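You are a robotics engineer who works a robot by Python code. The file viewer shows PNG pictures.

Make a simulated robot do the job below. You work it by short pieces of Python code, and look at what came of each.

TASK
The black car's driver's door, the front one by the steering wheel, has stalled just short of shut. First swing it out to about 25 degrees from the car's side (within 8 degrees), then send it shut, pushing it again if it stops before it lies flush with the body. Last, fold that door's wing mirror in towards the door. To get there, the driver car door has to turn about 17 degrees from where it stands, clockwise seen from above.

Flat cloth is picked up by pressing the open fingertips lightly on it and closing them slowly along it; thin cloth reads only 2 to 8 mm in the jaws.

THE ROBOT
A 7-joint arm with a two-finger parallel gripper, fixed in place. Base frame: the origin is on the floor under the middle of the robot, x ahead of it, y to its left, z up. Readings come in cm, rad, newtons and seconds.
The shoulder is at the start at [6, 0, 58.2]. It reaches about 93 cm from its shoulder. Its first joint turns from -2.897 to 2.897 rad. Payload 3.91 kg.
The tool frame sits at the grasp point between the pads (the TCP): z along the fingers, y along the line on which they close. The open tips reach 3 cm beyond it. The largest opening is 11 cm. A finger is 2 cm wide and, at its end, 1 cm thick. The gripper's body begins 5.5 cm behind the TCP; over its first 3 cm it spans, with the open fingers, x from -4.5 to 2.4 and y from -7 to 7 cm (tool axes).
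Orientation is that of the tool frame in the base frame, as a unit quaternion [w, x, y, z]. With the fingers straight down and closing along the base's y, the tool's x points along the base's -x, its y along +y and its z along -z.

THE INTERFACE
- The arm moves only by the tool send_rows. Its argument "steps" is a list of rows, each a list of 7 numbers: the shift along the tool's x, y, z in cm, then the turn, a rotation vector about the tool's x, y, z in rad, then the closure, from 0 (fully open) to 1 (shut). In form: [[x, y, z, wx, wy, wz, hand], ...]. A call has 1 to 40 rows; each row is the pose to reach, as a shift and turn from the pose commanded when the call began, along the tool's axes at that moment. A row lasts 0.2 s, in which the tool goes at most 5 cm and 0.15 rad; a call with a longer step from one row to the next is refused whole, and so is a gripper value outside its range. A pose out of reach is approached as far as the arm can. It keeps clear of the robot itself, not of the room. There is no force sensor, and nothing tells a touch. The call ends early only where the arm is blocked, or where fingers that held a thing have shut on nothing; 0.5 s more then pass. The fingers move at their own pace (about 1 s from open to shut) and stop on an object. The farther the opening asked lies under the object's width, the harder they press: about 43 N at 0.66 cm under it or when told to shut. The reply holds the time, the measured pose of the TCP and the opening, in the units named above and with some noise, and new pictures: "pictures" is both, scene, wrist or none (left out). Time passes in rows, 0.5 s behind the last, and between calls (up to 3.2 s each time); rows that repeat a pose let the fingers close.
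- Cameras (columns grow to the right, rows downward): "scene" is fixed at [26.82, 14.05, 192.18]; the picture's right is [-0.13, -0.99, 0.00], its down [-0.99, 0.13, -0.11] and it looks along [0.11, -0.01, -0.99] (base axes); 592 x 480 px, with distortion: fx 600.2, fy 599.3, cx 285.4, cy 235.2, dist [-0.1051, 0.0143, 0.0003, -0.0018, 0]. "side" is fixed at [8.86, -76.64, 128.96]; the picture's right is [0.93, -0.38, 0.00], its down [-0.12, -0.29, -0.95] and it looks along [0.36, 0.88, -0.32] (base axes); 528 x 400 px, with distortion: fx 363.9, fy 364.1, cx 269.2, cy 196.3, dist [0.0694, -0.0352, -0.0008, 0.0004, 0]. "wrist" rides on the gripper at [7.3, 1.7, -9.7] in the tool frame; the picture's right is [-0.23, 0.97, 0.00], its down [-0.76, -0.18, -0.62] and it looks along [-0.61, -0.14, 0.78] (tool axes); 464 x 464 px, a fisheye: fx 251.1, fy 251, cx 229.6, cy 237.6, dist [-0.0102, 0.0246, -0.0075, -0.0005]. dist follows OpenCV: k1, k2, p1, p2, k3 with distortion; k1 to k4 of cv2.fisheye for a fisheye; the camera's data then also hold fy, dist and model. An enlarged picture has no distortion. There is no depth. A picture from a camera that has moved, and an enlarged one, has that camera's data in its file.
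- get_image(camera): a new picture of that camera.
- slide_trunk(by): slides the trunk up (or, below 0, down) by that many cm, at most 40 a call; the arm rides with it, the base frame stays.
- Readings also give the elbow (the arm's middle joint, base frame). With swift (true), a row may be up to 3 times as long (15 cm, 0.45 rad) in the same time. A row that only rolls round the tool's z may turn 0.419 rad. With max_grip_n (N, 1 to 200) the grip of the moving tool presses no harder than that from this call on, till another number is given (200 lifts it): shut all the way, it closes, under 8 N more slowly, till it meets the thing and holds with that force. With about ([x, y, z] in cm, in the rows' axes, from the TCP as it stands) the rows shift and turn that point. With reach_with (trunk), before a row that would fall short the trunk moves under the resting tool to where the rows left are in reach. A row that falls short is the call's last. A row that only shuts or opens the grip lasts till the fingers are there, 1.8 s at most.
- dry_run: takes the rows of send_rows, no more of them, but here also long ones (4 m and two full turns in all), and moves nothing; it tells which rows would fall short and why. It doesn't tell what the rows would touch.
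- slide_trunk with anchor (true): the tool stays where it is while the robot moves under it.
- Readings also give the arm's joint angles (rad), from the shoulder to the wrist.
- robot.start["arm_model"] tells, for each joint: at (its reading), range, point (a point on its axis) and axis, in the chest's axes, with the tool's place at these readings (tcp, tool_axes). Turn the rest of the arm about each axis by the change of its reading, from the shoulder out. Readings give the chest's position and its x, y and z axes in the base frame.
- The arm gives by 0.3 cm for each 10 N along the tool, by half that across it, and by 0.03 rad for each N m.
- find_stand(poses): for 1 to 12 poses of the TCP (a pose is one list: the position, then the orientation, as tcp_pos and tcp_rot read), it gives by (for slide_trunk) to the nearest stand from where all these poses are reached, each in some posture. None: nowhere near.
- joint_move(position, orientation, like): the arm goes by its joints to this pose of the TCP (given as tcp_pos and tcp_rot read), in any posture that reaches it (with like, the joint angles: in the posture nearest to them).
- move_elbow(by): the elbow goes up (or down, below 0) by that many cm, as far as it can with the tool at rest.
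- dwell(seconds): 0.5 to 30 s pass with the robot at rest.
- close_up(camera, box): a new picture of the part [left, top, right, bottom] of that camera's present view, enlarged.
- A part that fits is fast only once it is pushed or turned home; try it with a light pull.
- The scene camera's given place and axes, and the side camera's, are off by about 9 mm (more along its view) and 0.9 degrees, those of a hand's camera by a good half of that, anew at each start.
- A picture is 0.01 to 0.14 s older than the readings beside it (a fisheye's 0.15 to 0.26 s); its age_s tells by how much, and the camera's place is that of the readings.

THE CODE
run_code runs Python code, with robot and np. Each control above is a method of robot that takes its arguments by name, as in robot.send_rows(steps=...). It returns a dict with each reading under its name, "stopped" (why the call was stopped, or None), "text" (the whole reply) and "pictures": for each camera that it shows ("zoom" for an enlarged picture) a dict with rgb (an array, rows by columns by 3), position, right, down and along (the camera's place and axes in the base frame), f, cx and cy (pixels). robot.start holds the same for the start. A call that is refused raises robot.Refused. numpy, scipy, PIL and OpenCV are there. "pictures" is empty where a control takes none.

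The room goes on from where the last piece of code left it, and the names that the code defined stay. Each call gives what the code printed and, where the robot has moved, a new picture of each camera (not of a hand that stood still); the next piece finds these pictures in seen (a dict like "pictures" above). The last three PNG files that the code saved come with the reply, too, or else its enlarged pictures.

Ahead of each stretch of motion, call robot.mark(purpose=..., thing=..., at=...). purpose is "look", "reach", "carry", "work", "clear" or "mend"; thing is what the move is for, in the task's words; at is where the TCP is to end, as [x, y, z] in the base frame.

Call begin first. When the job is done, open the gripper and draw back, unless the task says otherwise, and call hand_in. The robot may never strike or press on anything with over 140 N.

Request:
begin()

```text
The code runs in /workdir/runs/start0.
clock: 0.0
tcp_pos: [44.84, -3.87, 83.11]
tcp_rot: [-0.001, 0.0, 1.0, 0.0]
grip_width: 11.01
joint angles: [0.3, 0.035, 0.206, 1.408, -0.007, 1.698, -0.094]
elbow: [10.92, -0.43, 95.55]
trunk travel left (down, up): [-13.7, 5.3]
chest position: [0.12, 0.04, 58.12]
chest axes: [[1.0, 0.0, -0.0013], [0.0, 1.0, -0.0009], [0.0013, 0.0009, 1.0]]
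at 0 s; pictures: scene, wrist, side
```

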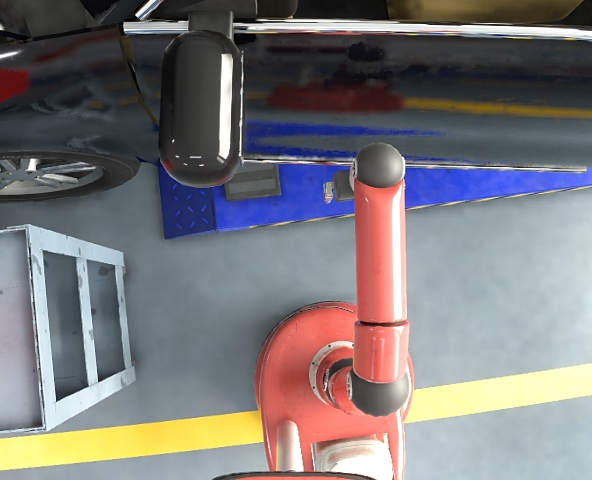

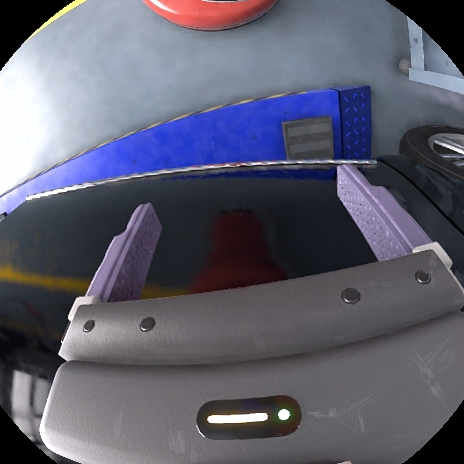

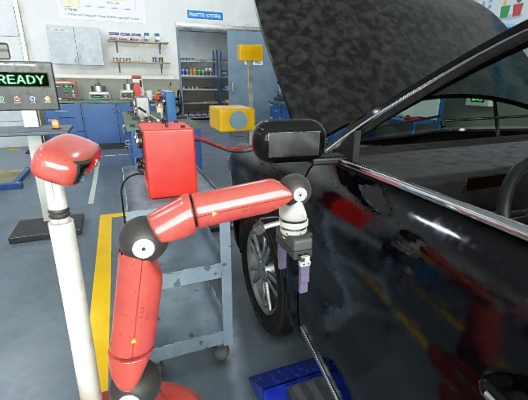

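```python
import json
from PIL import Image
print(robot.start.keys())
print(robot.start['arm_model'])
for k,v in robot.start['pictures'].items():
    print(k,{a:b for a,b in v.items() if a!='rgb'})
    Image.fromarray(v['rgb']).resize((v['rgb'].shape[1]*2,v['rgb'].shape[0]*2),Image.LANCZOS).save(k+'0.png')
```

```text
dict_keys(['stopped', 'text', 'clock', 'tcp_pos', 'tcp_rot', 'grip_width', 'joint angles', 'elbow', 'trunk travel left (down, up)', 'chest position', 'chest axes', 'pictures', 'arm_model'])
{'at': [0.29967, 0.03438, 0.20612, 1.40883, -0.00698, 1.6989, -0.0946], 'range': [[-2.86234, 2.86234], [-1.46608, 2.05949], [-2.56563, 2.56563], [0.03491, 2.56563], [-2.86234, 2.86234], [-2.00713, 2.00713], [-3.00197, 3.00197]], 'point': [[5.95, -0.04, -16.72], [5.93, -0.05, 0.03], [6.28, -0.18, 11.26], [10.89, -0.82, 37.33], [21.32, -1.84, 42.52], [44.52, -4.05, 45.56], [44.53, -4.04, 38.56]], 'axis': [[0.0013, 0.0009, -1.0], [0.2953, 0.9554, 0.0012], [0.0315, -0.011, 0.9994], [0.0936, 0.9956, 0.008], [0.9872, -0.0938, 0.1291], [0.0945, 0.9955, 0.0011], [0.0015, 0.001, -1.0]], 'slides': [False, False, False, False, False, False, False], 'tcp': [44.55, -4.03, 25.06], 'tool_axes': [[-1.0, 0.0, -0.0015], [0.0, 1.0, 0.001], [0.0015, 0.001, -1.0]]}
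scene {'position': array([ 26.82,  14.05, 192.18]), 'right': array([-0.1294, -0.9916,  0.    ]), 'down': array([-0.9859,  0.1286, -0.1069]), 'along': array([ 0.106 , -0.0138, -0.9943]), 'f': 600.2, 'cx': 285.4, 'cy': 235.2, 'fy': 599.3, 'dist': array([-0.1051,  0.0143,  0.0003, -0.0018,  0.    ]), 'model': 'radial', 'age_s': 0.088}
wrist {'position': array([37.57, -2.08, 92.95]), 'right': array([ 0.2271,  0.9739, -0.0018]), 'down': array([ 0.762 , -0.1765,  0.623 ]), 'along': array([ 0.6064, -0.1428, -0.7823]), 'f': 251.1, 'cx': 229.6, 'cy': 237.6, 'fy': 251.0, 'dist': array([-0.0102,  0.0246, -0.0075, -0.0005]), 'model': 'fisheye', 'age_s': 0.222}
side {'position': array([  8.86, -76.64, 128.96]), 'right': array([ 0.9252, -0.3795,  0.    ]), 'down': array([-0.1199, -0.2923, -0.9488]), 'along': array([ 0.3601,  0.8778, -0.3159]), 'f': 363.9, 'cx': 269.2, 'cy': 196.3, 'fy': 364.1, 'dist': array([ 0.0694, -0.0352, -0.0008,  0.0004,  0.    ]), 'model': 'radial', 'age_s': 0.11}
at 0 s; pictures: scene0.png, wrist0.png, side0.png
```

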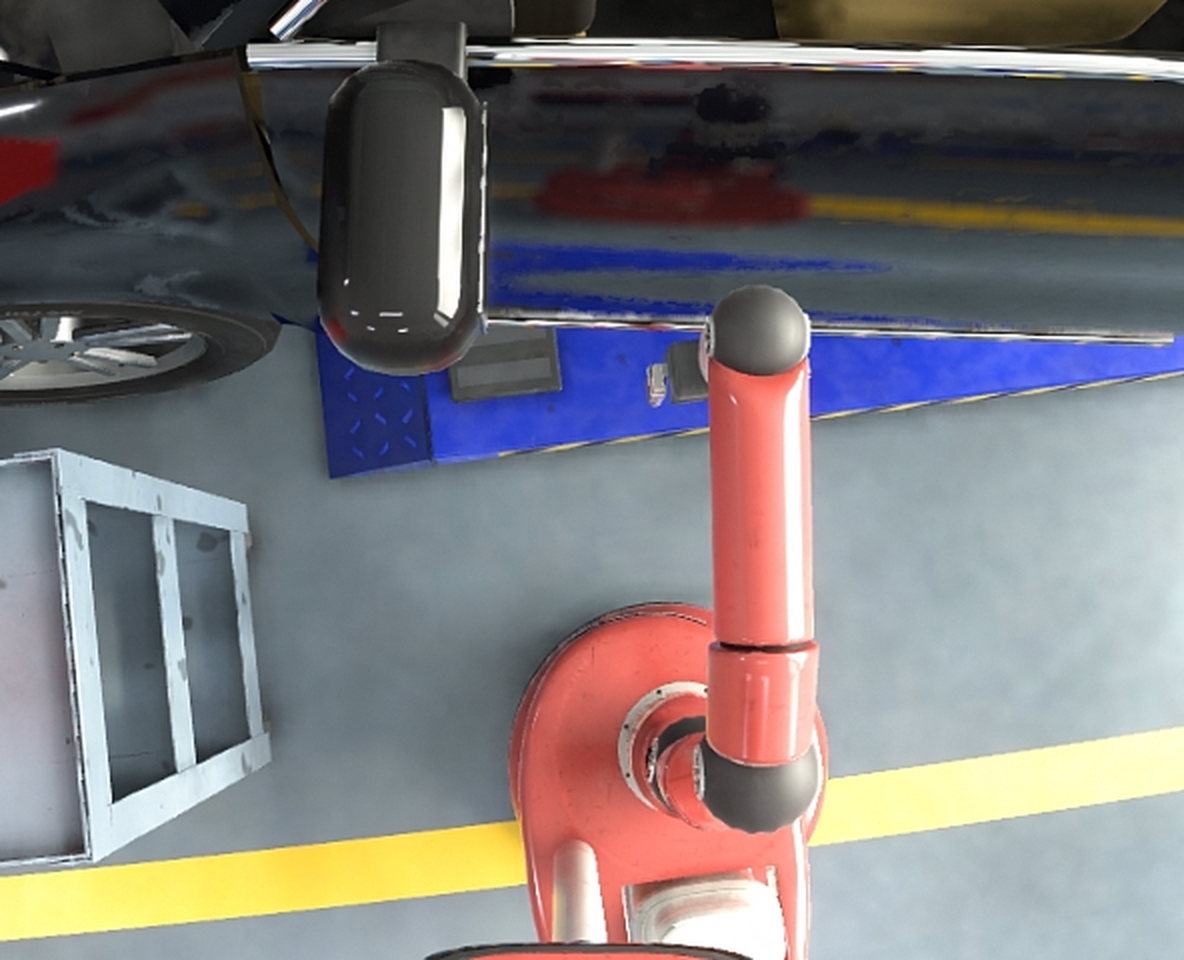

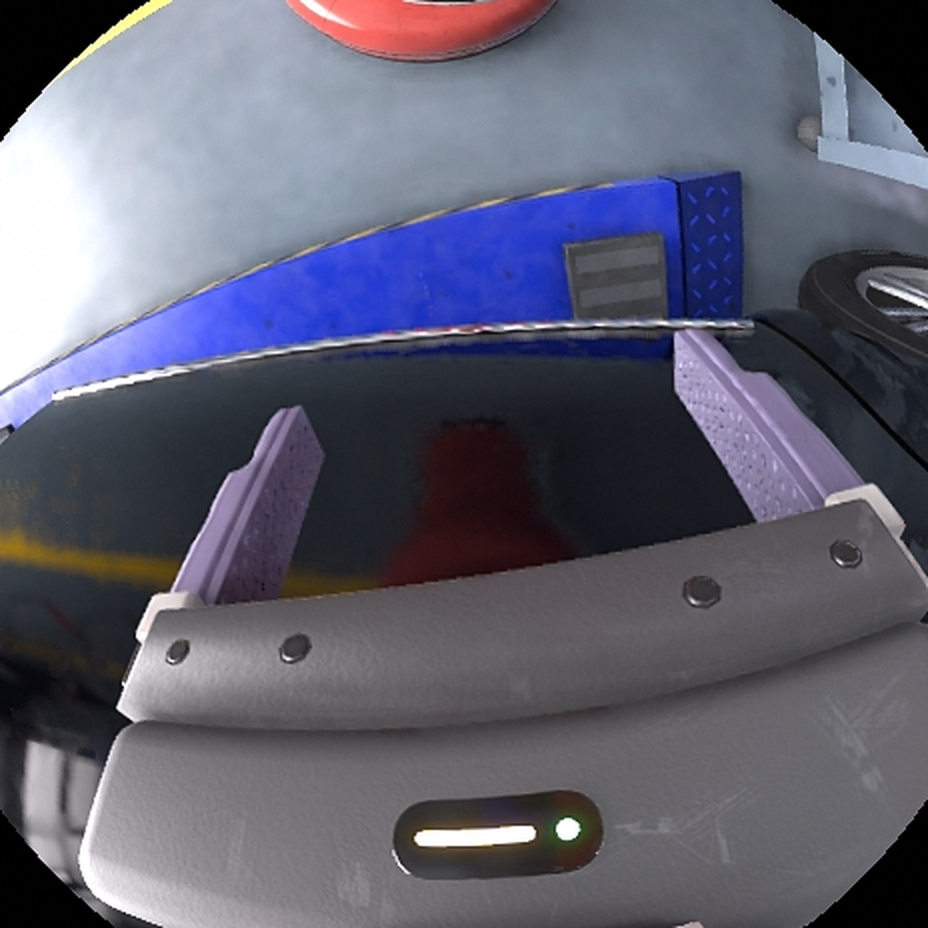

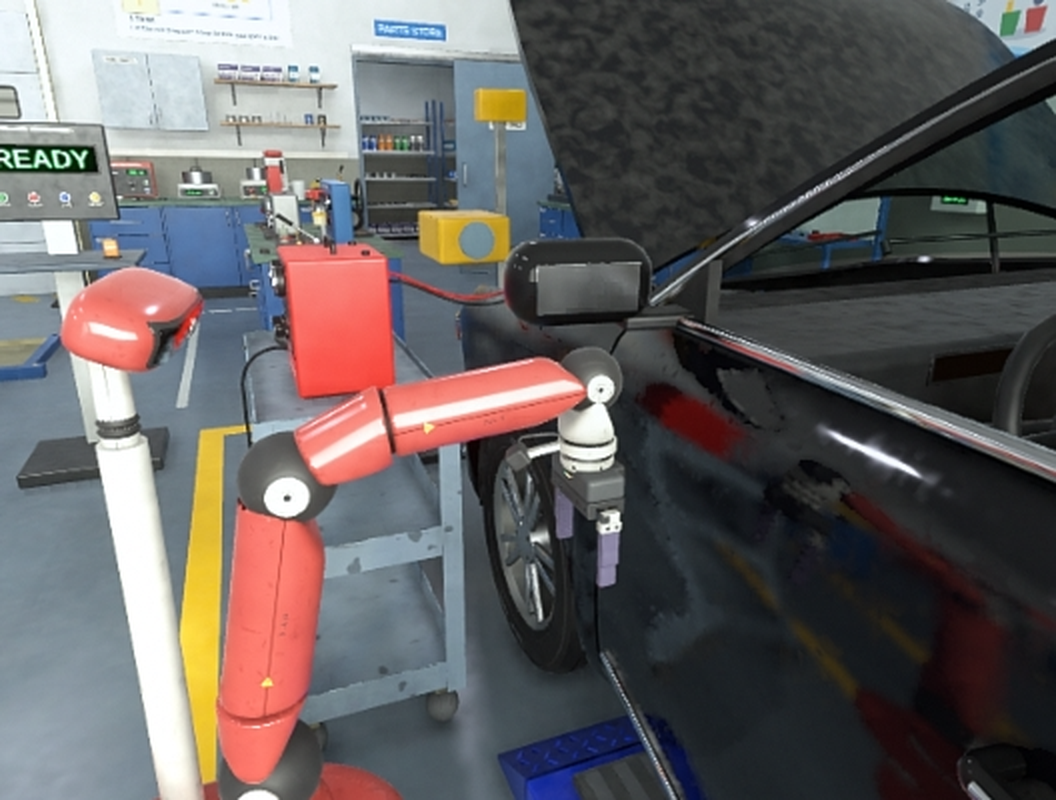

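```python
Z={}
def zoom(cam,box,name,gamma=1.0):
    r=robot.close_up(camera=cam,box=box)
    p=r['pictures']['zoom']; Z[name]=p
    im=(255*(p['rgb']/255.)**gamma).astype(np.uint8)
    Image.fromarray(im).save(name+'.png')
    print(name,p['rgb'].shape,{a:b for a,b in p.items() if a!='rgb'})
    return p
zoom('side',[408,300,528,400],'handle',0.6)
zoom('side',[300,0,528,260],'window',0.7)
zoom('side',[240,100,370,200],'mirror',0.7)
```

```text
handle (399, 528, 3) {'position': array([  8.86, -76.64, 128.96]), 'right': array([ 0.9252, -0.3795,  0.    ]), 'down': array([-0.1199, -0.2923, -0.9488]), 'along': array([ 0.3601,  0.8778, -0.3159]), 'f': 1480.4, 'cx': -523.9, 'cy': -410.9, 'age_s': 0.11}
window (399, 528, 3) {'position': array([  8.86, -76.64, 128.96]), 'right': array([ 0.9252, -0.3795,  0.    ]), 'down': array([-0.1199, -0.2923, -0.9488]), 'along': array([ 0.3601,  0.8778, -0.3159]), 'f': 567.0, 'cx': 111.7, 'cy': 300.1, 'age_s': 0.11}
mirror (399, 528, 3) {'position': array([  8.86, -76.64, 128.96]), 'right': array([ 0.9252, -0.3795,  0.    ]), 'down': array([-0.1199, -0.2923, -0.9488]), 'along': array([ 0.3601,  0.8778, -0.3159]), 'f': 1462.2, 'cx': 121.0, 'cy': 384.4, 'age_s': 0.11}
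at 0 s; pictures: handle.png, window.png, mirror.png
```

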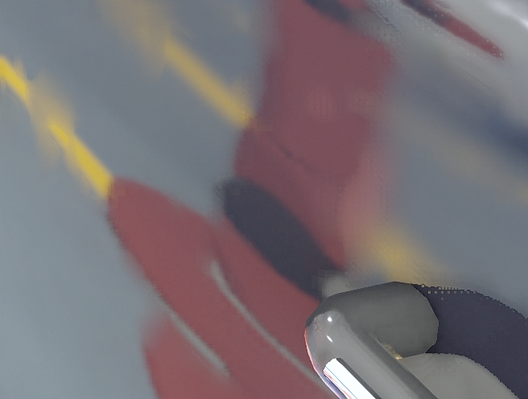

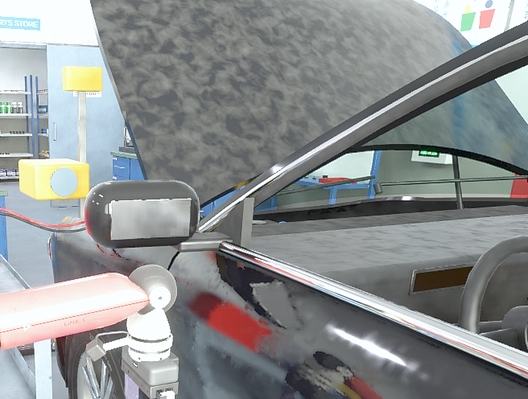

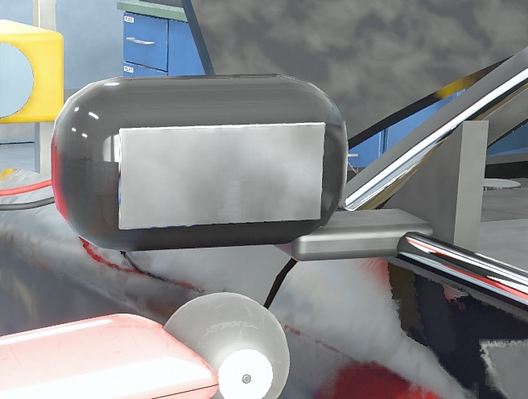

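```python
zoom('scene',[100,0,300,200],'sm',0.7)
zoom('scene',[392,0,592,200],'sr',0.7)
zoom('wrist',[0,140,120,300],'wl',0.6)
```

```text
sm (483, 592, 3) {'position': array([ 26.82,  14.05, 192.18]), 'right': array([-0.1294, -0.9916,  0.    ]), 'down': array([-0.9859,  0.1286, -0.1069]), 'along': array([ 0.106 , -0.0138, -0.9943]), 'f': 1401.9, 'cx': 500.1, 'cy': 564.8, 'age_s': 0.088}
sr (483, 592, 3) {'position': array([ 26.82,  14.05, 192.18]), 'right': array([-0.1294, -0.9916,  0.    ]), 'down': array([-0.9859,  0.1286, -0.1069]), 'along': array([ 0.106 , -0.0138, -0.9943]), 'f': 1366.9, 'cx': -146.6, 'cy': 563.2, 'age_s': 0.088}
wl (464, 464, 3) {'position': array([37.57, -2.08, 92.95]), 'right': array([ 0.2271,  0.9739, -0.0018]), 'down': array([ 0.762 , -0.1765,  0.623 ]), 'along': array([ 0.6064, -0.1428, -0.7823]), 'f': 486.0, 'cx': 684.5, 'cy': 288.2, 'age_s': 0.222}
at 0 s; pictures: sm.png, sr.png, wl.png
```

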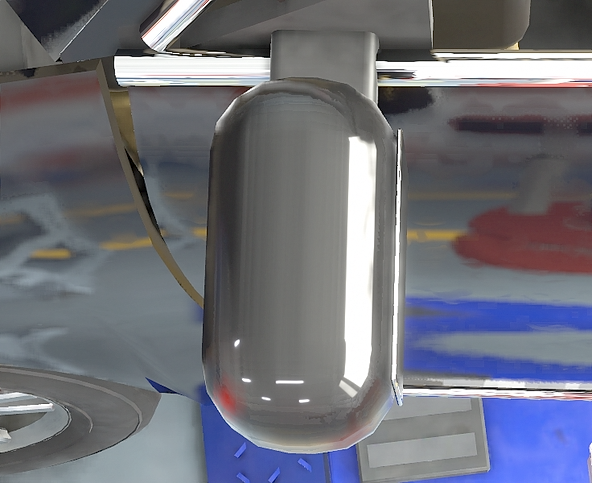

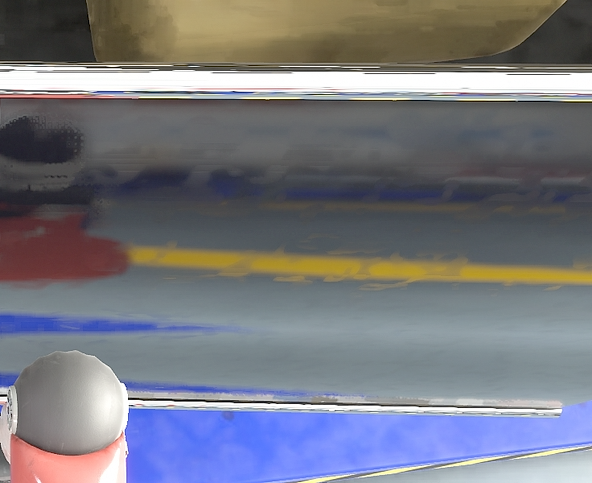

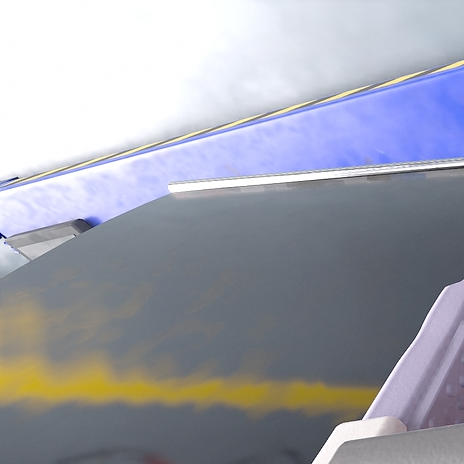

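```python
import cv2
from scipy.spatial.transform import Rotation as Rot
np.set_printoptions(precision=2,suppress=True)
def ray(p,u,v):
    f=p['f']; fy=p.get('fy',f)
    K=np.array([[f,0,p['cx']],[0,fy,p['cy']],[0,0,1.]])
    pt=np.array([[[u,v]]],float)
    m=p.get('model')
    if m=='fisheye':
        xd=(u-p['cx'])/f; yd=(v-p['cy'])/fy; td=np.hypot(xd,yd); k=p['dist']; t=td
        for _ in range(30):
            t=t-(t*(1+k[0]*t**2+k[1]*t**4+k[2]*t**6+k[3]*t**8)-td)/(1+3*k[0]*t**2+5*k[1]*t**4+7*k[2]*t**6+9*k[3]*t**8)
        d=np.array([np.sin(t)*xd/td,np.sin(t)*yd/td,np.cos(t)])
    elif m=='radial':
        x=cv2.undistortPoints(pt,K,np.array(p['dist']))[0,0]; d=np.array([x[0],x[1],1])
    else: d=np.array([(u-p['cx'])/f,(v-p['cy'])/fy,1])
    w=d[0]*np.array(p['right'])+d[1]*np.array(p['down'])+d[2]*np.array(p['along'])
    return np.array(p['position'],float),w/np.linalg.norm(w)
def proj(p,X):
    X=np.array(X,float)-p['position']
    c=np.array([X@p['right'],X@p['down'],X@p['along']]); f=p['f']; fy=p.get('fy',f); m=p.get('model')
    if m=='fisheye':
        r=np.hypot(c[0],c[1]); t=np.arctan2(r,c[2]); k=p['dist']; td=t*(1+k[0]*t**2+k[1]*t**4+k[2]*t**6+k[3]*t**8)
        x,y=td*c[0]/r,td*c[1]/r
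    else:
        x,y=c[0]/c[2],c[1]/c[2]
        if m=='radial':
            k1,k2,p1,p2,k3=p['dist']; r2=x*x+y*y; s=1+k1*r2+k2*r2**2+k3*r2**3
            x,y=x*s+2*p1*x*y+p2*(r2+2*x*x), y*s+p1*(r2+2*y*y)+2*p2*x*y
    return np.array([f*x+p['cx'],fy*y+p['cy']])
def tri(*rays):
    A=np.zeros((3,3));b=np.zeros(3)
    for o,d in rays:
        M=np.eye(3)-np.outer(d,d);A+=M;b+=M@o
    X=np.linalg.solve(A,b)
    return X,[round(float(np.linalg.norm(np.cross(X-o,d))),2) for o,d in rays]
def onplane(r,ax,val):
    o,d=r; return o+d*(val-o[ax])/d[ax]
S=robot.start['pictures']
print('glass top outer',tri(ray(Z['sm'],401,404),ray(Z['mirror'],120,129)))
print('glass top inner',tri(ray(Z['sm'],400,130),ray(Z['mirror'],325,123)))
print('low strip rear end',tri(ray(Z['sr'],561,410),ray(Z['wl'],169,187)))
print('low strip front end',tri(ray(S['wrist'],377,163),ray(S['side'],302,326)))
print('sail top rear',tri(ray(Z['sm'],432,48),ray(Z['mirror'],480,240)))
print('mirror base inner rear',tri(ray(Z['sm'],376,33),ray(Z['mirror'],432,224)))
print('lift corner',tri(ray(S['scene'],165,238),ray(S['side'],249.5,377),ray(S['wrist'],370,86)))
for u,v in [(0,456),(250,428),(420,404),(591,380)]:
    print('yellow',onplane(ray(S['scene'],u,v),2,0))
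for u,v in [(218,231),(350,215),(420,208),(591,186)]:
    print('lift',onplane(ray(S['scene'],u,v),2,5))
for z in [98,100,102,104]:
    print(z,[onplane(ray(S['scene'],u,v),2,z) for u,v in [(124,28),(250,26),(400,28),(590,34)]])
    print(z,[onplane(ray(S['side'],u,v),2,z) for u,v in [(342,163),(430,196),(527,232)]])
```

```text
glass top outer (array([ 46.09,  17.02, 113.67]), [1.06, 1.06])
glass top inner (array([ 61.79,  15.24, 113.49]), [0.51, 0.51])
low strip rear end (array([ 50.2 , -71.03,  37.86]), [0.11, 0.11])
low strip front end (array([68.47, 34.24, 31.4 ]), [0.33, 0.33])
sail top rear (array([ 72.27,  12.05, 104.28]), [1.68, 1.68])
mirror base inner rear (array([ 72.14,  16.15, 105.12]), [0.46, 0.46])
lift corner (array([51.11, 50.56, -2.32]), [0.62, 0.21, 0.79])
yellow [-11.64 111.36   0.  ]
yellow [-11.83  30.29   0.  ]
yellow [-11.66 -24.     0.  ]
yellow [-12.6  -81.18   0.  ]
lift [50.83 32.27  5.  ]
lift [50.5  -9.58  5.  ]
lift [ 49.87 -32.03   5.  ]
lift [ 49.91 -89.69   5.  ]
98 [array([74.98, 34.97, 98.  ]), array([72.36, 14.02, 98.  ]), array([ 68.94, -10.76,  98.  ]), array([ 64.53, -43.54,  98.  ])]
98 [array([83.8 , 35.18, 98.  ]), array([83.88, -6.68, 98.  ]), array([ 83.98, -31.93,  98.  ])]
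100 [array([ 73.96,  34.52, 100.  ]), array([ 71.4 ,  14.02, 100.  ]), array([ 68.04, -10.24, 100.  ]), array([ 63.72, -42.32, 100.  ])]
100 [array([ 78.96,  27.96, 100.  ]), array([ 79.04, -11.2 , 100.  ]), array([ 79.13, -34.81, 100.  ])]
102 [array([ 72.94,  34.08, 102.  ]), array([ 70.43,  14.03, 102.  ]), array([ 67.15,  -9.71, 102.  ]), array([ 62.92, -41.1 , 102.  ])]
102 [array([ 74.12,  20.73, 102.  ]), array([ 74.19, -15.72, 102.  ]), array([ 74.27, -37.7 , 102.  ])]
104 [array([ 71.91,  33.64, 104.  ]), array([ 69.46,  14.03, 104.  ]), array([ 66.25,  -9.18, 104.  ]), array([ 62.12, -39.87, 104.  ])]
104 [array([ 69.28,  13.51, 104.  ]), array([ 69.34, -20.24, 104.  ]), array([ 69.42, -40.59, 104.  ])]
at 0 s; pictures: none, as the robot has not moved
```

```python
for name,uv in [('post base',(425,320)),('bar front end',(332,335)),('bar at edge',(385,395))]:
    r=ray(Z['handle'],*uv)
    print(name,[onplane(r,0,x) for x in (46,48,50,52,54,56,58)])
for z in (85,90,95):
    print([onplane(ray(S['scene'],591,v),2,z) for v in (60,90,120,150)])
zoom('side',[468,355,528,400],'handle2',0.7)
zoom('wrist',[0,230,100,464],'wl2',0.6)
zoom('side',[330,130,528,280],'sill',0.7)
```

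```text
post base [array([ 46.  , -56.27,  96.37]), array([ 48.  , -55.18,  94.62]), array([ 50.  , -54.08,  92.86]), array([ 52.  , -52.98,  91.11]), array([ 54.  , -51.89,  89.35]), array([ 56.  , -50.79,  87.6 ]), array([ 58.  , -49.69,  85.84])]
bar front end [array([ 46.  , -53.9 ,  93.63]), array([ 48.  , -52.67,  91.73]), array([ 50.  , -51.45,  89.82]), array([ 52.  , -50.22,  87.92]), array([ 54.  , -49.  ,  86.02]), array([ 56.  , -47.77,  84.12]), array([ 58.  , -46.55,  82.21])]
bar at edge [array([ 46.  , -55.73,  93.13]), array([ 48.  , -54.61,  91.2 ]), array([ 50.  , -53.48,  89.27]), array([ 52.  , -52.36,  87.34]), array([ 54.  , -51.23,  85.41]), array([ 56.  , -50.11,  83.48]), array([ 58.  , -48.98,  81.55])]
[array([ 64.43, -50.5 ,  85.  ]), array([ 58.46, -49.19,  85.  ]), array([ 52.6 , -47.93,  85.  ]), array([ 46.84, -46.73,  85.  ])]
[array([ 62.68, -47.49,  90.  ]), array([ 56.98, -46.24,  90.  ]), array([ 51.39, -45.04,  90.  ]), array([ 45.9 , -43.89,  90.  ])]
[array([ 60.92, -44.48,  95.  ]), array([ 55.5 , -43.29,  95.  ]), array([ 50.19, -42.14,  95.  ]), array([ 44.97, -41.05,  95.  ])]
handle2 (399, 528, 3) {'position': array([  8.86, -76.64, 128.96]), 'right': array([ 0.93, -0.38,  0.  ]), 'down': array([-0.12, -0.29, -0.95]), 'along': array([ 0.36,  0.88, -0.32]), 'f': 3297.5, 'cx': -1749.9, 'cy': -1397.0, 'age_s': 0.11}
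wl2 (464, 464, 3) {'position': array([37.57, -2.08, 92.95]), 'right': array([ 0.23,  0.97, -0.  ]), 'down': array([ 0.76, -0.18,  0.62]), 'along': array([ 0.61, -0.14, -0.78]), 'f': 212.1, 'cx': 454.7, 'cy': 8.9, 'age_s': 0.222}
sill (399, 528, 3) {'position': array([  8.86, -76.64, 128.96]), 'right': array([ 0.93, -0.38,  0.  ]), 'down': array([-0.12, -0.29, -0.95]), 'along': array([ 0.36,  0.88, -0.32]), 'f': 973.7, 'cx': -154.6, 'cy': 176.4, 'age_s': 0.11}
at 0 s; pictures: handle2.png, wl2.png, sill.png
```

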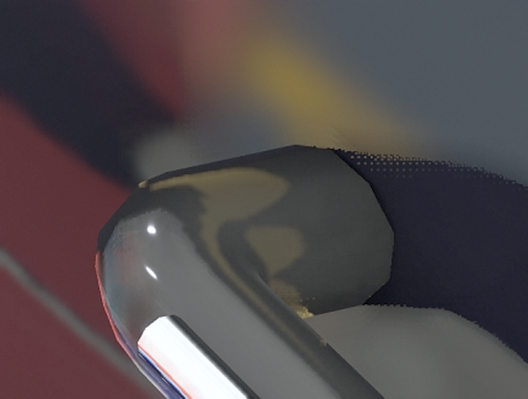

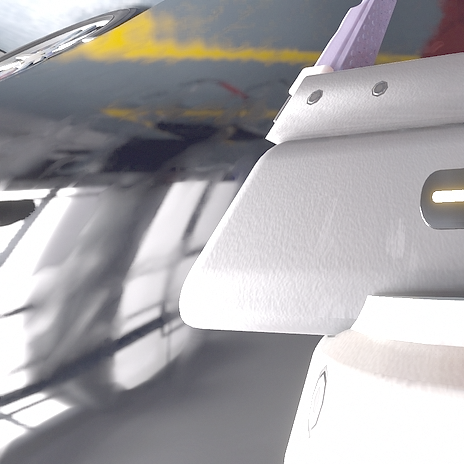

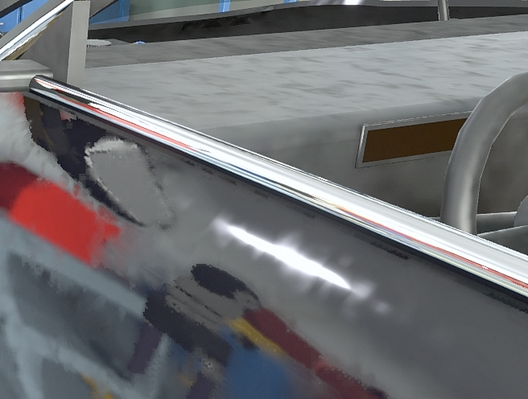

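```python
for X in [(52,-53,91),(48,-52,91),(46,-70,92)]:
    print(proj(S['wrist'],X),proj(Z['wl2'],X))
zoom('wrist',[0,330,60,440],'wl3',0.7)
zoom('wrist',[0,400,64,464],'wl4',0.7)
for X in [(52,-53,91),(48,-52,91),(46,-70,92)]:
    print(proj(Z['wl3'],X),proj(Z['wl4'],X))
```

```text
[-60.9  355.28] [-105.07  235.76]
[-77.22 340.69] [-200.13  229.  ]
[-99.01 328.73] [-421.17  251.89]
wl3 (464, 464, 3) {'position': array([37.57, -2.08, 92.95]), 'right': array([ 0.23,  0.97, -0.  ]), 'down': array([ 0.76, -0.18,  0.62]), 'along': array([ 0.61, -0.14, -0.78]), 'f': 275.9, 'cx': 591.5, 'cy': -127.9, 'age_s': 0.222}
wl4 (464, 464, 3) {'position': array([37.57, -2.08, 92.95]), 'right': array([ 0.23,  0.97, -0.  ]), 'down': array([ 0.76, -0.18,  0.62]), 'along': array([ 0.61, -0.14, -0.78]), 'f': 378.8, 'cx': 812.2, 'cy': -348.6, 'age_s': 0.222}
[-136.65  167.2 ] [-187.53   56.56]
[-260.3  158.4] [-357.29   44.49]
[-547.84  188.19] [-752.06   85.38]
at 0 s; pictures: wl3.png, wl4.png
```

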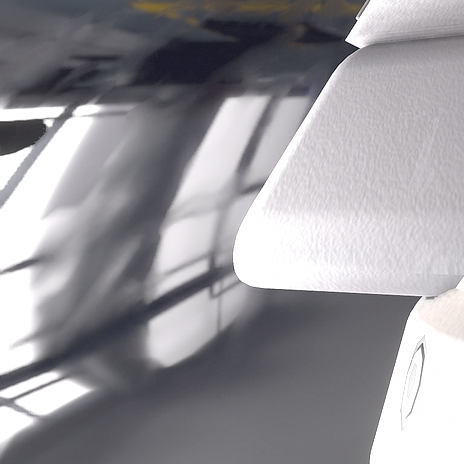

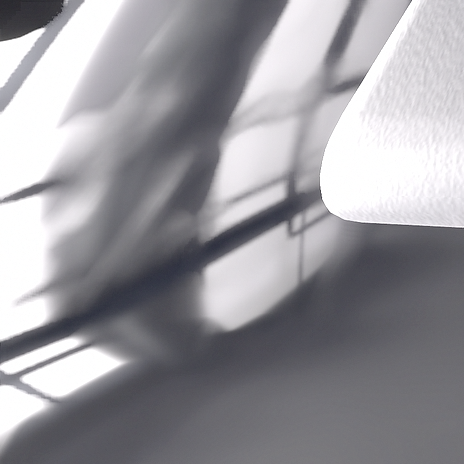

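```python
def q2R(q): return Rot.from_quat([q[1],q[2],q[3],q[0]]).as_matrix()
def R2q(R):
    q=Rot.from_matrix(R).as_quat(); return [q[3],q[0],q[1],q[2]]
def Rz(deg): return Rot.from_euler('z',deg,degrees=True).as_matrix()
cmd={'p':np.array(robot.start['tcp_pos'],float),'R':q2R(robot.start['tcp_rot']),'h':0.0}
def rows_of(poses):
    out=[]
    for p,R,h in poses:
        out.append([float(x) for x in list(cmd['R'].T@(np.array(p)-cmd['p']))+list(Rot.from_matrix(cmd['R'].T@R).as_rotvec())+[h]])
    return out
def ease(n,ramp=0.3):
    t=(np.arange(n)+0.5)/n
    v=np.minimum(1,np.minimum(t,1-t)/ramp); return np.cumsum(v)/v.sum()
def seg(a,b,n,ramp=0.3):
    w=Rot.from_matrix(a[1].T@b[1]).as_rotvec()
    return [(a[0]+(np.array(b[0])-a[0])*s,a[1]@Rot.from_rotvec(w*s).as_matrix(),float(np.clip(a[2]+(b[2]-a[2])*s,0,1))) for s in ease(n,ramp)]
def cur(): return (cmd['p'].copy(),cmd['R'].copy(),cmd['h'])
def steps(poses):
    P=[cur()]+list(poses)
    return max(np.linalg.norm(P[i+1][0]-P[i][0]) for i in range(len(P)-1)), max(Rot.from_matrix(P[i][1].T@P[i+1][1]).magnitude() for i in range(len(P)-1))
def go(poses,**kw):
    r=robot.send_rows(steps=rows_of(poses),**kw)
    print(r['text'])
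    if r['stopped'] is None:
        cmd['p'],cmd['R'],cmd['h']=np.array(poses[-1][0],float),poses[-1][1],poses[-1][2]
        print('meas-cmd',np.array(r['tcp_pos'])-cmd['p'],np.degrees(Rot.from_matrix(q2R(r['tcp_rot'])@cmd['R'].T).as_rotvec()))
    else:
        print('STOPPED',r['stopped']); cmd['p']=np.array(r['tcp_pos'],float); cmd['R']=q2R(r['tcp_rot'])
    return r
def Rside(yaw,sgn=1,pitch=0):
    R=np.array([[0,sgn,0],[0,0,sgn],[1,0,0]],float).T
    return Rz(yaw)@Rot.from_euler('y',-pitch,degrees=True).as_matrix()@R
AM=robot.start['arm_model']
def fk(q,chest=np.array([0.12,0.04,58.12])):
    R=np.eye(3);t=np.zeros(3);pts=[]
    for i in range(7):
        p=np.array(AM['point'][i]);a=np.array(AM['axis'][i]);a=a/np.linalg.norm(a)
        pts.append(R@p+t+chest)
        Ri=Rot.from_rotvec(a*(q[i]-AM['at'][i])).as_matrix()
        t=t+R@(p-Ri@p);R=R@Ri
    return R@np.array(AM['tcp'])+t+chest,R@np.array(AM['tool_axes']).T,pts
def ik(q,p,R,it=30):
    q=np.array(q,float)
    for _ in range(it):
        P,Q,_p=fk(q);e=np.r_[(p-P)/30,Rot.from_matrix(R@Q.T).as_rotvec()]
        if np.linalg.norm(e)<1e-4:break
        J=np.zeros((6,7))
        for i in range(7):
            d=np.zeros(7);d[i]=1e-4;P2,Q2,_p=fk(q+d);J[:,i]=np.r_[(P2-P)/30,Rot.from_matrix(Q2@Q.T).as_rotvec()]/1e-4
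        q+=J.T@np.linalg.solve(J@J.T+1e-3*np.eye(6),e)
    return q,np.linalg.norm(e)
H=np.array([68,34,0.]);G=np.array([47.5,-57,91.5])
def swing(pose,deg): return (H+Rz(-deg)@(pose[0]-H),Rz(-deg)@pose[1],pose[2])
for sgn in (1,-1):
    Rg=Rside(-33,sgn); pre=(G-15*Rg[:,2],Rg,0.35); g=(G,Rg,0.35)
    path=seg(cur(),pre,22,0.2)+[g]+[swing(g,d) for d in (4,8,12,17,12,8,4,0,-4,-8,-9)]
    print(sgn,steps(path[:22]));print(robot.dry_run(steps=rows_of(path))['text'])
    q=robot.start['joint angles']
    for i,(p,R,h) in enumerate(path):
        q,e=ik(q,p,R)
        if i%3==0 or i>21: print(i,p,q,round(e,3),fk(q)[2][3])
```

```text
1 (np.float64(2.6536073573905177), 0.1391784247472216)
every row is in reach
0 [44.78 -4.16 83.16] [ 0.3   0.03  0.2   1.41 -0.    1.69 -0.09] 0.0 [10.99 -0.81 95.45]
3 [43.82 -8.51 83.97] [ 0.4  -0.05  0.11  1.49  0.13  1.56 -0.11] 0.0 [ 7.97 -0.43 95.73]
6 [ 42.13 -16.15  85.4 ] [ 0.53 -0.14 -0.07  1.59  0.37  1.36 -0.17] 0.0 [ 4.74  0.4  95.76]
9 [ 40.44 -23.8   86.83] [ 0.63 -0.16 -0.23  1.68  0.65  1.2  -0.22] 0.0 [ 3.6  0.6 95.7]
12 [ 38.76 -31.45  88.26] [ 0.69 -0.14 -0.37  1.74  0.97  1.05 -0.27] 0.0 [ 3.89 -0.11 95.72]
15 [ 37.07 -39.1   89.68] [ 0.73 -0.08 -0.47  1.78  1.33  0.92 -0.31] 0.0 [ 5.18 -1.63 95.74]
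18 [ 35.5  -46.22  91.01] [ 0.76 -0.   -0.51  1.78  1.7   0.79 -0.33] 0.0 [ 7.1  -3.65 95.6 ]
21 [ 34.92 -48.83  91.5 ] [ 0.76  0.03 -0.52  1.77  1.84  0.74 -0.34] 0.0 [ 7.96 -4.53 95.47]
22 [ 47.5 -57.   91.5] [ 0.75  0.4  -0.49  1.32  1.89  0.65 -0.17] 0.0 [ 17.75 -13.41  91.32]
23 [ 41.2  -55.35  91.5 ] [ 0.75  0.26 -0.51  1.51  1.92  0.64 -0.28] 0.0 [ 14.03 -10.02  93.54]
24 [ 35.03 -53.26  91.5 ] [ 0.75  0.11 -0.55  1.68  1.93  0.62 -0.37] 0.0 [10.11 -6.53 94.99]
25 [ 29.03 -50.75  91.5 ] [ 0.75 -0.04 -0.57  1.83  1.92  0.57 -0.43] 0.0 [ 5.96 -2.82 95.68]
26 [ 21.79 -47.03  91.5 ] [ 0.77 -0.23 -0.59  1.98  1.86  0.5  -0.47] 0.0 [ 0.58  2.29 95.32]
27 [ 29.03 -50.75  91.5 ] [ 0.73 -0.04 -0.6   1.83  1.92  0.57 -0.43] 0.0 [ 5.92 -2.83 95.68]
28 [ 35.03 -53.26  91.5 ] [ 0.71  0.11 -0.59  1.68  1.93  0.62 -0.36] 0.0 [10.27 -6.49 94.98]
29 [ 41.2  -55.35  91.5 ] [ 0.71  0.26 -0.56  1.51  1.93  0.65 -0.27] 0.0 [14.37 -9.91 93.5 ]
30 [ 47.5 -57.   91.5] [ 0.72  0.41 -0.54  1.32  1.9   0.67 -0.16] 0.0 [ 18.18 -13.25  91.23]
31 [ 53.9  -58.21  91.5 ] [ 0.73  0.57 -0.51  1.07  1.84  0.67 -0.01] 0.0 [ 21.77 -16.72  87.98]
32 [ 60.36 -58.97  91.5 ] [ 0.76  0.77 -0.52  0.71  1.73  0.67  0.24] 0.0 [ 25.22 -20.98  82.83]
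33 [ 61.99 -59.09  91.5 ] [ 0.78  0.84 -0.53  0.57  1.69  0.68  0.35] 0.0 [ 26.02 -22.53  80.75]
-1 (np.float64(2.6536073573905177), 0.10213858350374536)
every row is in reach
0 [44.78 -4.16 83.16] [ 0.3   0.04  0.21  1.41 -0.02  1.7  -0.1 ] 0.0 [11.08 -0.79 95.44]
3 [43.82 -8.51 83.97] [ 0.33 -0.03  0.18  1.46 -0.13  1.6  -0.25] 0.0 [ 8.8  -0.31 95.68]
6 [ 42.13 -16.15  85.4 ] [ 0.39 -0.14  0.1   1.58 -0.27  1.35 -0.5 ] 0.0 [ 4.8   0.85 95.76]
9 [ 40.44 -23.8   86.83] [ 0.44 -0.23 -0.02  1.71 -0.34  1.02 -0.74] 0.0 [ 1.53  1.94 95.46]
12 [ 38.76 -31.45  88.26] [ 0.43 -0.28 -0.22  1.82 -0.3   0.62 -1.04] 0.0 [-0.37  1.94 95.18]
15 [ 37.07 -39.1   89.68] [ 0.09 -0.29 -0.7   1.87 -0.04  0.25 -1.58] 0.0 [-2.2  -1.77 94.83]
18 [ 35.5  -46.22  91.01] [-0.52 -0.54 -1.24  1.81 -0.06  0.04 -1.98] 0.0 [ -7.88 -12.21  90.92]
21 [ 34.92 -48.83  91.5 ] [-0.65 -0.68 -1.3   1.77 -0.15  0.02 -2.07] 0.0 [ -9.79 -16.71  87.93]
22 [ 47.5 -57.   91.5] [-1.31 -0.68 -1.81  1.32 -0.15  0.06 -2.07] 0.0 [  3.36 -24.39  86.7 ]
23 [ 41.2  -55.35  91.5 ] [-1.04 -0.6  -1.67  1.52 -0.12 -0.01 -2.05] 0.0 [ -1.62 -20.61  88.71]
24 [ 35.03 -53.26  91.5 ] [-0.74 -0.56 -1.48  1.68 -0.1  -0.06 -2.03] 0.0 [ -5.87 -16.15  90.  ]
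25 [ 29.03 -50.75  91.5 ] [-0.43 -0.55 -1.27  1.83 -0.09 -0.08 -2.01] 0.0 [ -9.47 -11.11  90.59]
26 [ 21.79 -47.03  91.5 ] [-0.05 -0.59 -1.01  1.98 -0.07 -0.07 -1.99] 0.0 [-13.07  -4.17  90.3 ]
27 [ 29.03 -50.75  91.5 ] [-0.43 -0.55 -1.27  1.83 -0.1  -0.08 -2.  ] 0.0 [ -9.46 -11.1   90.6 ]
28 [ 35.03 -53.26  91.5 ] [-0.74 -0.56 -1.48  1.68 -0.12 -0.06 -2.01] 0.0 [ -5.85 -16.13  90.01]
29 [ 41.2  -55.35  91.5 ] [-1.04 -0.6  -1.67  1.52 -0.14 -0.01 -2.03] 0.0 [ -1.61 -20.6   88.71]
30 [ 47.5 -57.   91.5] [-1.31 -0.68 -1.81  1.32 -0.17  0.06 -2.06] 0.0 [  3.35 -24.4   86.69]
31 [ 53.9  -58.21  91.5 ] [-1.56 -0.78 -1.9   1.07 -0.2   0.16 -2.1 ] 0.0 [  9.28 -27.33  83.84]
32 [ 60.36 -58.97  91.5 ] [-1.83 -0.92 -1.94  0.71 -0.25  0.33 -2.17] 0.0 [ 17.15 -28.73  79.8 ]
33 [ 61.99 -59.09  91.5 ] [-1.91 -0.96 -1.94  0.58 -0.27  0.4  -2.2 ] 0.0 [ 19.93 -28.54  78.41]
at 0 s; pictures: scene, wrist, side
```

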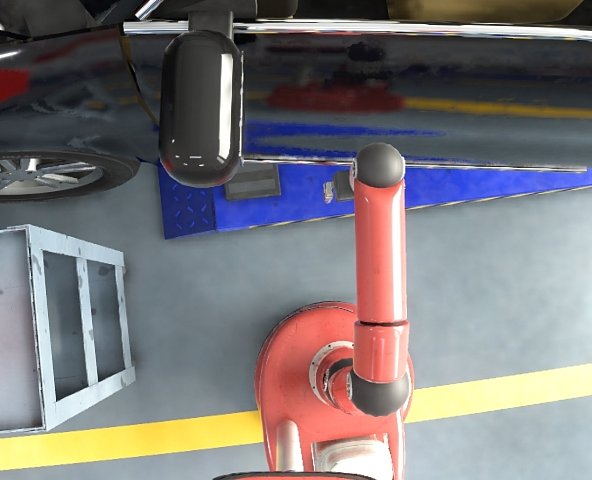

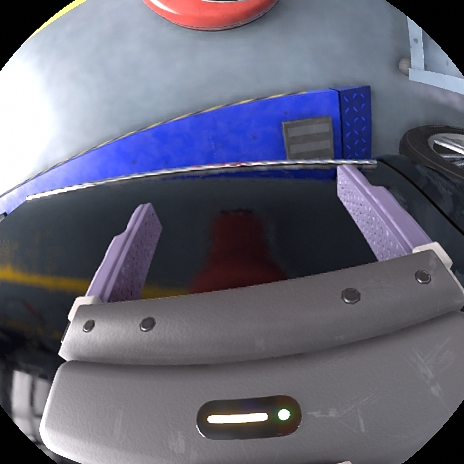

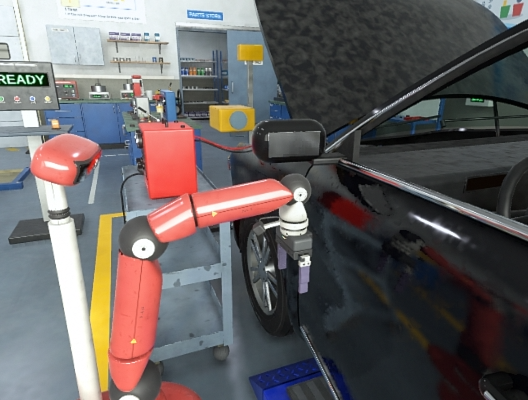

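```python
Rg=Rside(-31,1); pre=(G-15*Rg[:,2],Rg,0.35)
robot.mark(purpose="reach",thing="driver's door handle",at=[float(x) for x in pre[0]])
r=go(seg(cur(),pre,22,0.2))
W1=robot.get_image(camera='wrist')['pictures']['wrist']
print({a:b for a,b in W1.items() if a!='rgb'})
```

```text
clock: 5.5
tcp_pos: [34.4, -49.29, 91.45]
tcp_rot: [0.614, 0.616, 0.349, 0.349]
grip_width: 7.08
joint angles: [0.759, 0.059, -0.565, 1.738, 1.812, 0.813, -0.3]
elbow: [8.42, -5.41, 95.54]
joints allow a turn about the tool's z of: [3.316, -2.618]
trunk travel left (down, up): [-13.7, 5.3]
chest position: [-0.06, -0.03, 58.13]
chest axes: [[1.0, 0.0, -0.0003], [0.0, 1.0, 0.0006], [0.0003, -0.0006, 1.0]]
meas-cmd [-0.24 -0.02 -0.05] [0.14 0.08 0.15]
{'position': array([ 29.84, -38.14,  93.26]), 'right': array([-0.12, -0.2 ,  0.97]), 'down': array([-0.93, -0.33, -0.18]), 'along': array([ 0.36, -0.92, -0.14]), 'f': 251.1, 'cx': 229.6, 'cy': 237.6, 'fy': 251.0, 'dist': array([-0.01,  0.02, -0.01, -0.  ]), 'model': 'fisheye', 'age_s': 0.248}
at 5 s; pictures: scene, wrist, side
```

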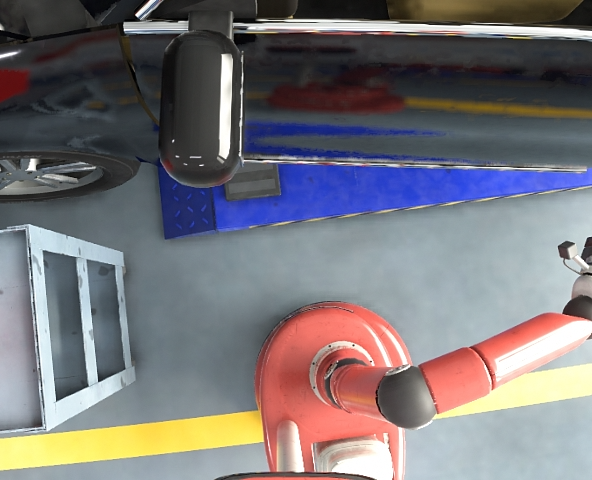

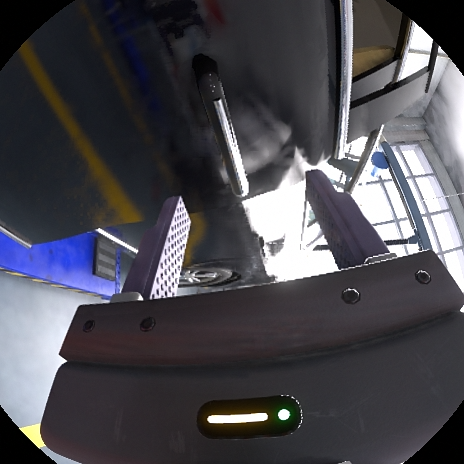

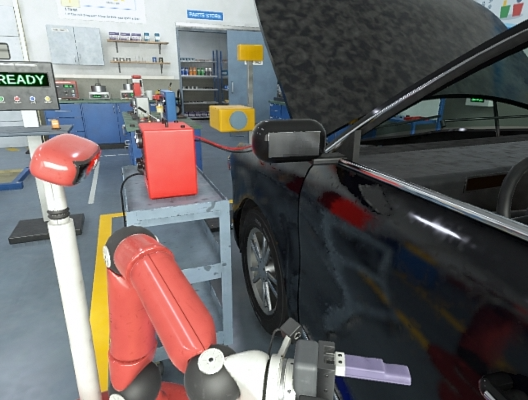

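```python
zoom('wrist',[140,40,310,210],'h1',0.7)
zoom('wrist',[170,45,250,125],'h1f',0.7)
zoom('side',[330,300,528,400],'h1s',0.7)
```

```text
h1 (464, 464, 3) {'position': array([ 29.84, -38.14,  93.26]), 'right': array([-0.12, -0.2 ,  0.97]), 'down': array([-0.93, -0.33, -0.18]), 'along': array([ 0.36, -0.92, -0.14]), 'f': 487.3, 'cx': 245.1, 'cy': 517.5, 'age_s': 0.248}
h1f (464, 464, 3) {'position': array([ 29.84, -38.14,  93.26]), 'right': array([-0.12, -0.2 ,  0.97]), 'down': array([-0.93, -0.33, -0.18]), 'along': array([ 0.36, -0.92, -0.14]), 'f': 919.4, 'cx': 325.4, 'cy': 907.9, 'age_s': 0.248}
h1s (399, 528, 3) {'position': array([  8.86, -76.64, 128.96]), 'right': array([ 0.93, -0.38,  0.  ]), 'down': array([-0.12, -0.29, -0.95]), 'along': array([ 0.36,  0.88, -0.32]), 'f': 1000.6, 'cx': -164.2, 'cy': -156.2, 'age_s': 0.102}
at 5 s; pictures: h1.png, h1f.png, h1s.png
```

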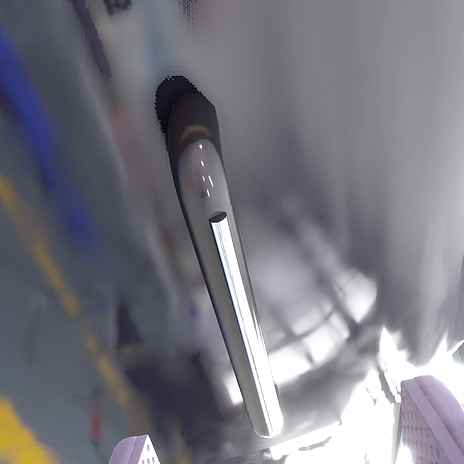

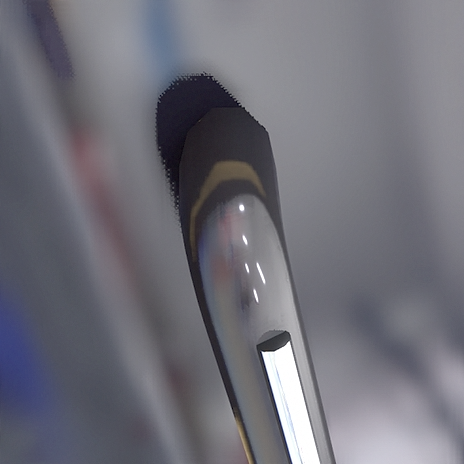

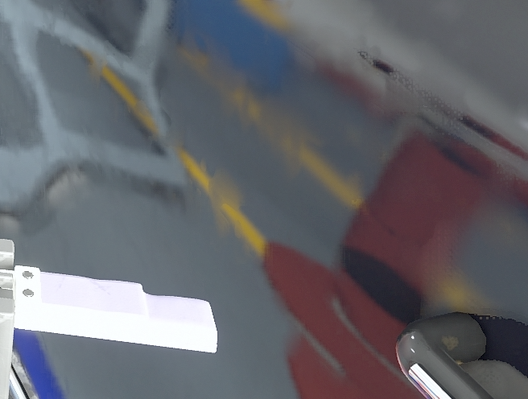

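```python
P=np.array(r['tcp_pos']);R=q2R(r['tcp_rot'])
for loc,uv in [((1,4.54,3),(209,302)),((-1,4.54,3),(216,328)),((-1,3.54,3),(217,352))]:
    X=P+R@np.array(loc); o,d=ray(Z['h1s'],*uv)
    print(proj(Z['h1s'],X),uv,'off',X-(o+d*((X-o)@d)))
X=P+R@np.array((-1,3.54,3)); o,d=ray(Z['h1s'],217,352); off=X-(o+d*((X-o)@d))
def sh(r_): return (r_[0]+off,r_[1])
for f in (lambda x:x, sh):
    A=tri(f(ray(Z['handle2'],155,330)),ray(Z['h1f'],273,341)); print('chrome front',A)
    print('post top at skin',tri(f(ray(Z['handle2'],345,160)),ray(Z['h1f'],268,135)))
    print('corner centre',tri(f(ray(Z['handle2'],170,262)),ray(Z['h1f'],241,245)))
A=A[0]
o,d=ray(Z['h1'],271,430); n=Rz(-8)@np.array([1,0,0.])
print('chrome rear',o+d*((A-o)@n)/(d@n))
print('width',np.linalg.norm(A-o)*np.linalg.norm(ray(Z['h1f'],210,345)[1]-ray(Z['h1f'],301,322)[1]))
print('low strip rear',tri(ray(Z['sr'],561,410),ray(Z['wl'],169,187),ray(W1,30,245)))
```

```text
[207.11 298.69] (209, 302) off [-0.01  0.12  0.08]
[216.55 333.74] (216, 328) off [-0.07 -0.13 -0.16]
[213.65 352.37] (217, 352) off [-0.11  0.07 -0.04]
chrome front (array([ 48.32, -52.54,  91.05]), [0.55, 0.55])
post top at skin (array([ 53.27, -51.55,  91.61]), [0.67, 0.67])
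corner centre (array([ 49.96, -51.5 ,  90.75]), [0.59, 0.59])
chrome front (array([ 48.2 , -52.47,  91.05]), [0.58, 0.58])
post top at skin (array([ 53.13, -51.49,  91.6 ]), [0.69, 0.69])
corner centre (array([ 49.83, -51.43,  90.75]), [0.61, 0.61])
chrome rear [ 46.31 -65.88  91.38]
width 2.014648061838004
low strip rear (array([ 50.62, -72.49,  37.35]), [1.05, 0.6, 1.58])
at 5 s; pictures: none, as the robot has not moved
```

```python
zoom('wrist',[140,180,220,260],'fl',0.8)
zoom('wrist',[285,155,365,235],'fu',0.8)
for n,s in (('fl',-1),('fu',1)):
    for loc in [(1,4.54*s,3),(1,3.54*s,3),(-1,3.54*s,3)]:
        print(n,loc,proj(Z[n],P+R@np.array(loc)))
P0=np.array(robot.start['tcp_pos']);R0=q2R(robot.start['tcp_rot'])
for s in (-1,1):
    for loc in [(1,6.5*s,3),(1,5.5*s,3),(-1,5.5*s,3)]:
        print(loc,2*proj(S['wrist'],P0+R0@np.array(loc)))
```

```text
fl (464, 464, 3) {'position': array([ 29.84, -38.14,  93.26]), 'right': array([-0.12, -0.2 ,  0.97]), 'down': array([-0.93, -0.33, -0.18]), 'along': array([ 0.36, -0.92, -0.14]), 'f': 1355.5, 'cx': 515.5, 'cy': 334.2, 'age_s': 0.248}
fu (464, 464, 3) {'position': array([ 29.84, -38.14,  93.26]), 'right': array([-0.12, -0.2 ,  0.97]), 'down': array([-0.93, -0.33, -0.18]), 'along': array([ 0.36, -0.92, -0.14]), 'f': 1156.9, 'cx': -259.7, 'cy': 458.4, 'age_s': 0.248}
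fl (1, -4.54, 3) [ 71.56 145.18]
fl (1, -3.54, 3) [158.9  126.74]
fl (-1, -3.54, 3) [225.75 274.92]
fu (1, 4.54, 3) [ 95.84 142.  ]
fu (1, 3.54, 3) [  8.15 160.52]
fu (-1, 3.54, 3) [ 21.48 305.58]
(1, -6.5, 3) [251.61 420.04]
(1, -5.5, 3) [277.96 413.09]
(-1, -5.5, 3) [302.45 462.64]
(1, 6.5, 3) [669.17 334.08]
(1, 5.5, 3) [636.99 338.91]
(-1, 5.5, 3) [639.76 398.  ]
at 5 s; pictures: fl.png, fu.png
```

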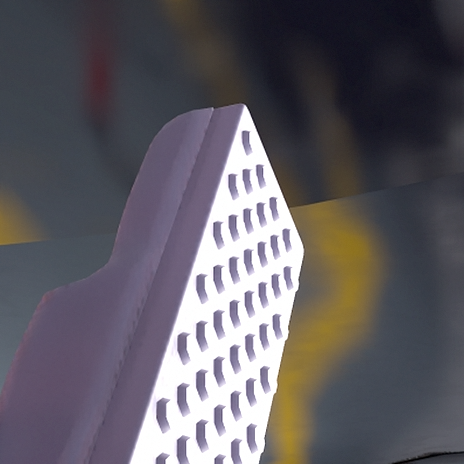

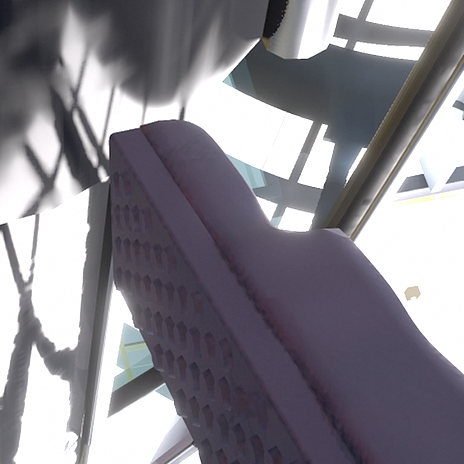

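```python
from scipy.optimize import least_squares
def toolpose_of(p):
    # tool pose from the camera's given pose
    Rc=np.array([p['right'],p['down'],p['along']]).T
    Rt=Rc@RC0.T; return np.array(p['position'])-Rt@TC0,Rt
RC0=R.T@np.array([W1['right'],W1['down'],W1['along']]).T; TC0=np.array([7.3,1.7,-9.7])
print(R.T@(W1['position']-P),R0.T@(S['wrist']['position']-P0))
def fixw(p,x=None):
    x=WX if x is None else x
    Pt,Rt=toolpose_of(p); q=dict(p)
    q['position']=Pt+Rt@(TC0+x[:3]); Rc=Rt@Rot.from_rotvec(x[3:6]).as_matrix()@RC0
    q['right'],q['down'],q['along']=Rc.T; return q
obs=[(Z['fl'],(1,-3.54,3),(245,103)),(Z['fl'],(-1,-3.54,3),(304,250)),(Z['fu'],(1,3.54,3),(110,134)),(Z['fu'],(-1,3.54,3),(114,285)),
 (S['wrist'],(1,-5.5,3),(150.2,202.7)),(S['wrist'],(-1,-5.5,3),(161.7,227.2)),(S['wrist'],(1,5.5,3),(337.2,165.7)),(S['wrist'],(-1,5.5,3),(337.2,194.7))]
def res(x):
    e=[]
    for p,loc,uv in obs:
        Pt,Rt=toolpose_of(p);X=Pt+Rt@np.array(loc);o,d=ray(fixw(p,x),*uv);e+=list(np.cross(X-o,d)/0.06)
    return np.r_[e,x[:3]/0.5,x[3:]/0.009]
f=least_squares(res,np.zeros(6));WX=f.x;print(WX[:3],np.degrees(WX[3:]),np.abs(f.fun[:24]).max()*0.06)
A=tri(sh(ray(Z['handle2'],155,330)),ray(fixw(Z['h1f']),273,341)); print('chrome front',A)
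print('post top at skin',tri(sh(ray(Z['handle2'],345,160)),ray(fixw(Z['h1f']),268,135)))
print('corner centre',tri(sh(ray(Z['handle2'],170,262)),ray(fixw(Z['h1f']),241,245)))
A=A[0]
o,d=ray(fixw(Z['h1']),271,430); n=Rz(-8)@np.array([1,0,0.])
print('chrome rear',o+d*((A-o)@n)/(d@n))
for nm,uv in (('rear edge low',(100,230)),('rear edge',(200,211)),('belt end',(338,160))):
    o,d=ray(fixw(W1),*uv)
    print(nm,[onplane((o,d),1,y) for y in (-74,-78,-82)])
```

```text
[ 7.24  1.78 -9.64] [ 7.29  1.79 -9.83]
[-0.24 -0.94  0.28] [ 0.22 -0.18 -0.02] 0.07387771114171837
chrome front (array([ 48.3 , -52.51,  90.39]), [0.11, 0.11])
post top at skin (array([ 53.29, -51.58,  90.94]), [0.19, 0.19])
corner centre (array([ 49.94, -51.49,  90.09]), [0.13, 0.13])
chrome rear [ 46.36 -66.32  90.33]
rear edge low [array([ 49.9 , -74.  ,  61.58]), array([ 52.15, -78.  ,  58.12]), array([ 54.4 , -82.  ,  54.66])]
rear edge [array([ 49.15, -74.  ,  82.35]), array([ 51.32, -78.  ,  81.23]), array([ 53.48, -82.  ,  80.11])]
belt end [array([ 54.26, -74.  , 107.22]), array([ 56.99, -78.  , 108.9 ]), array([ 59.73, -82.  , 110.57])]
at 5 s; pictures: none, as the robot has not moved
```

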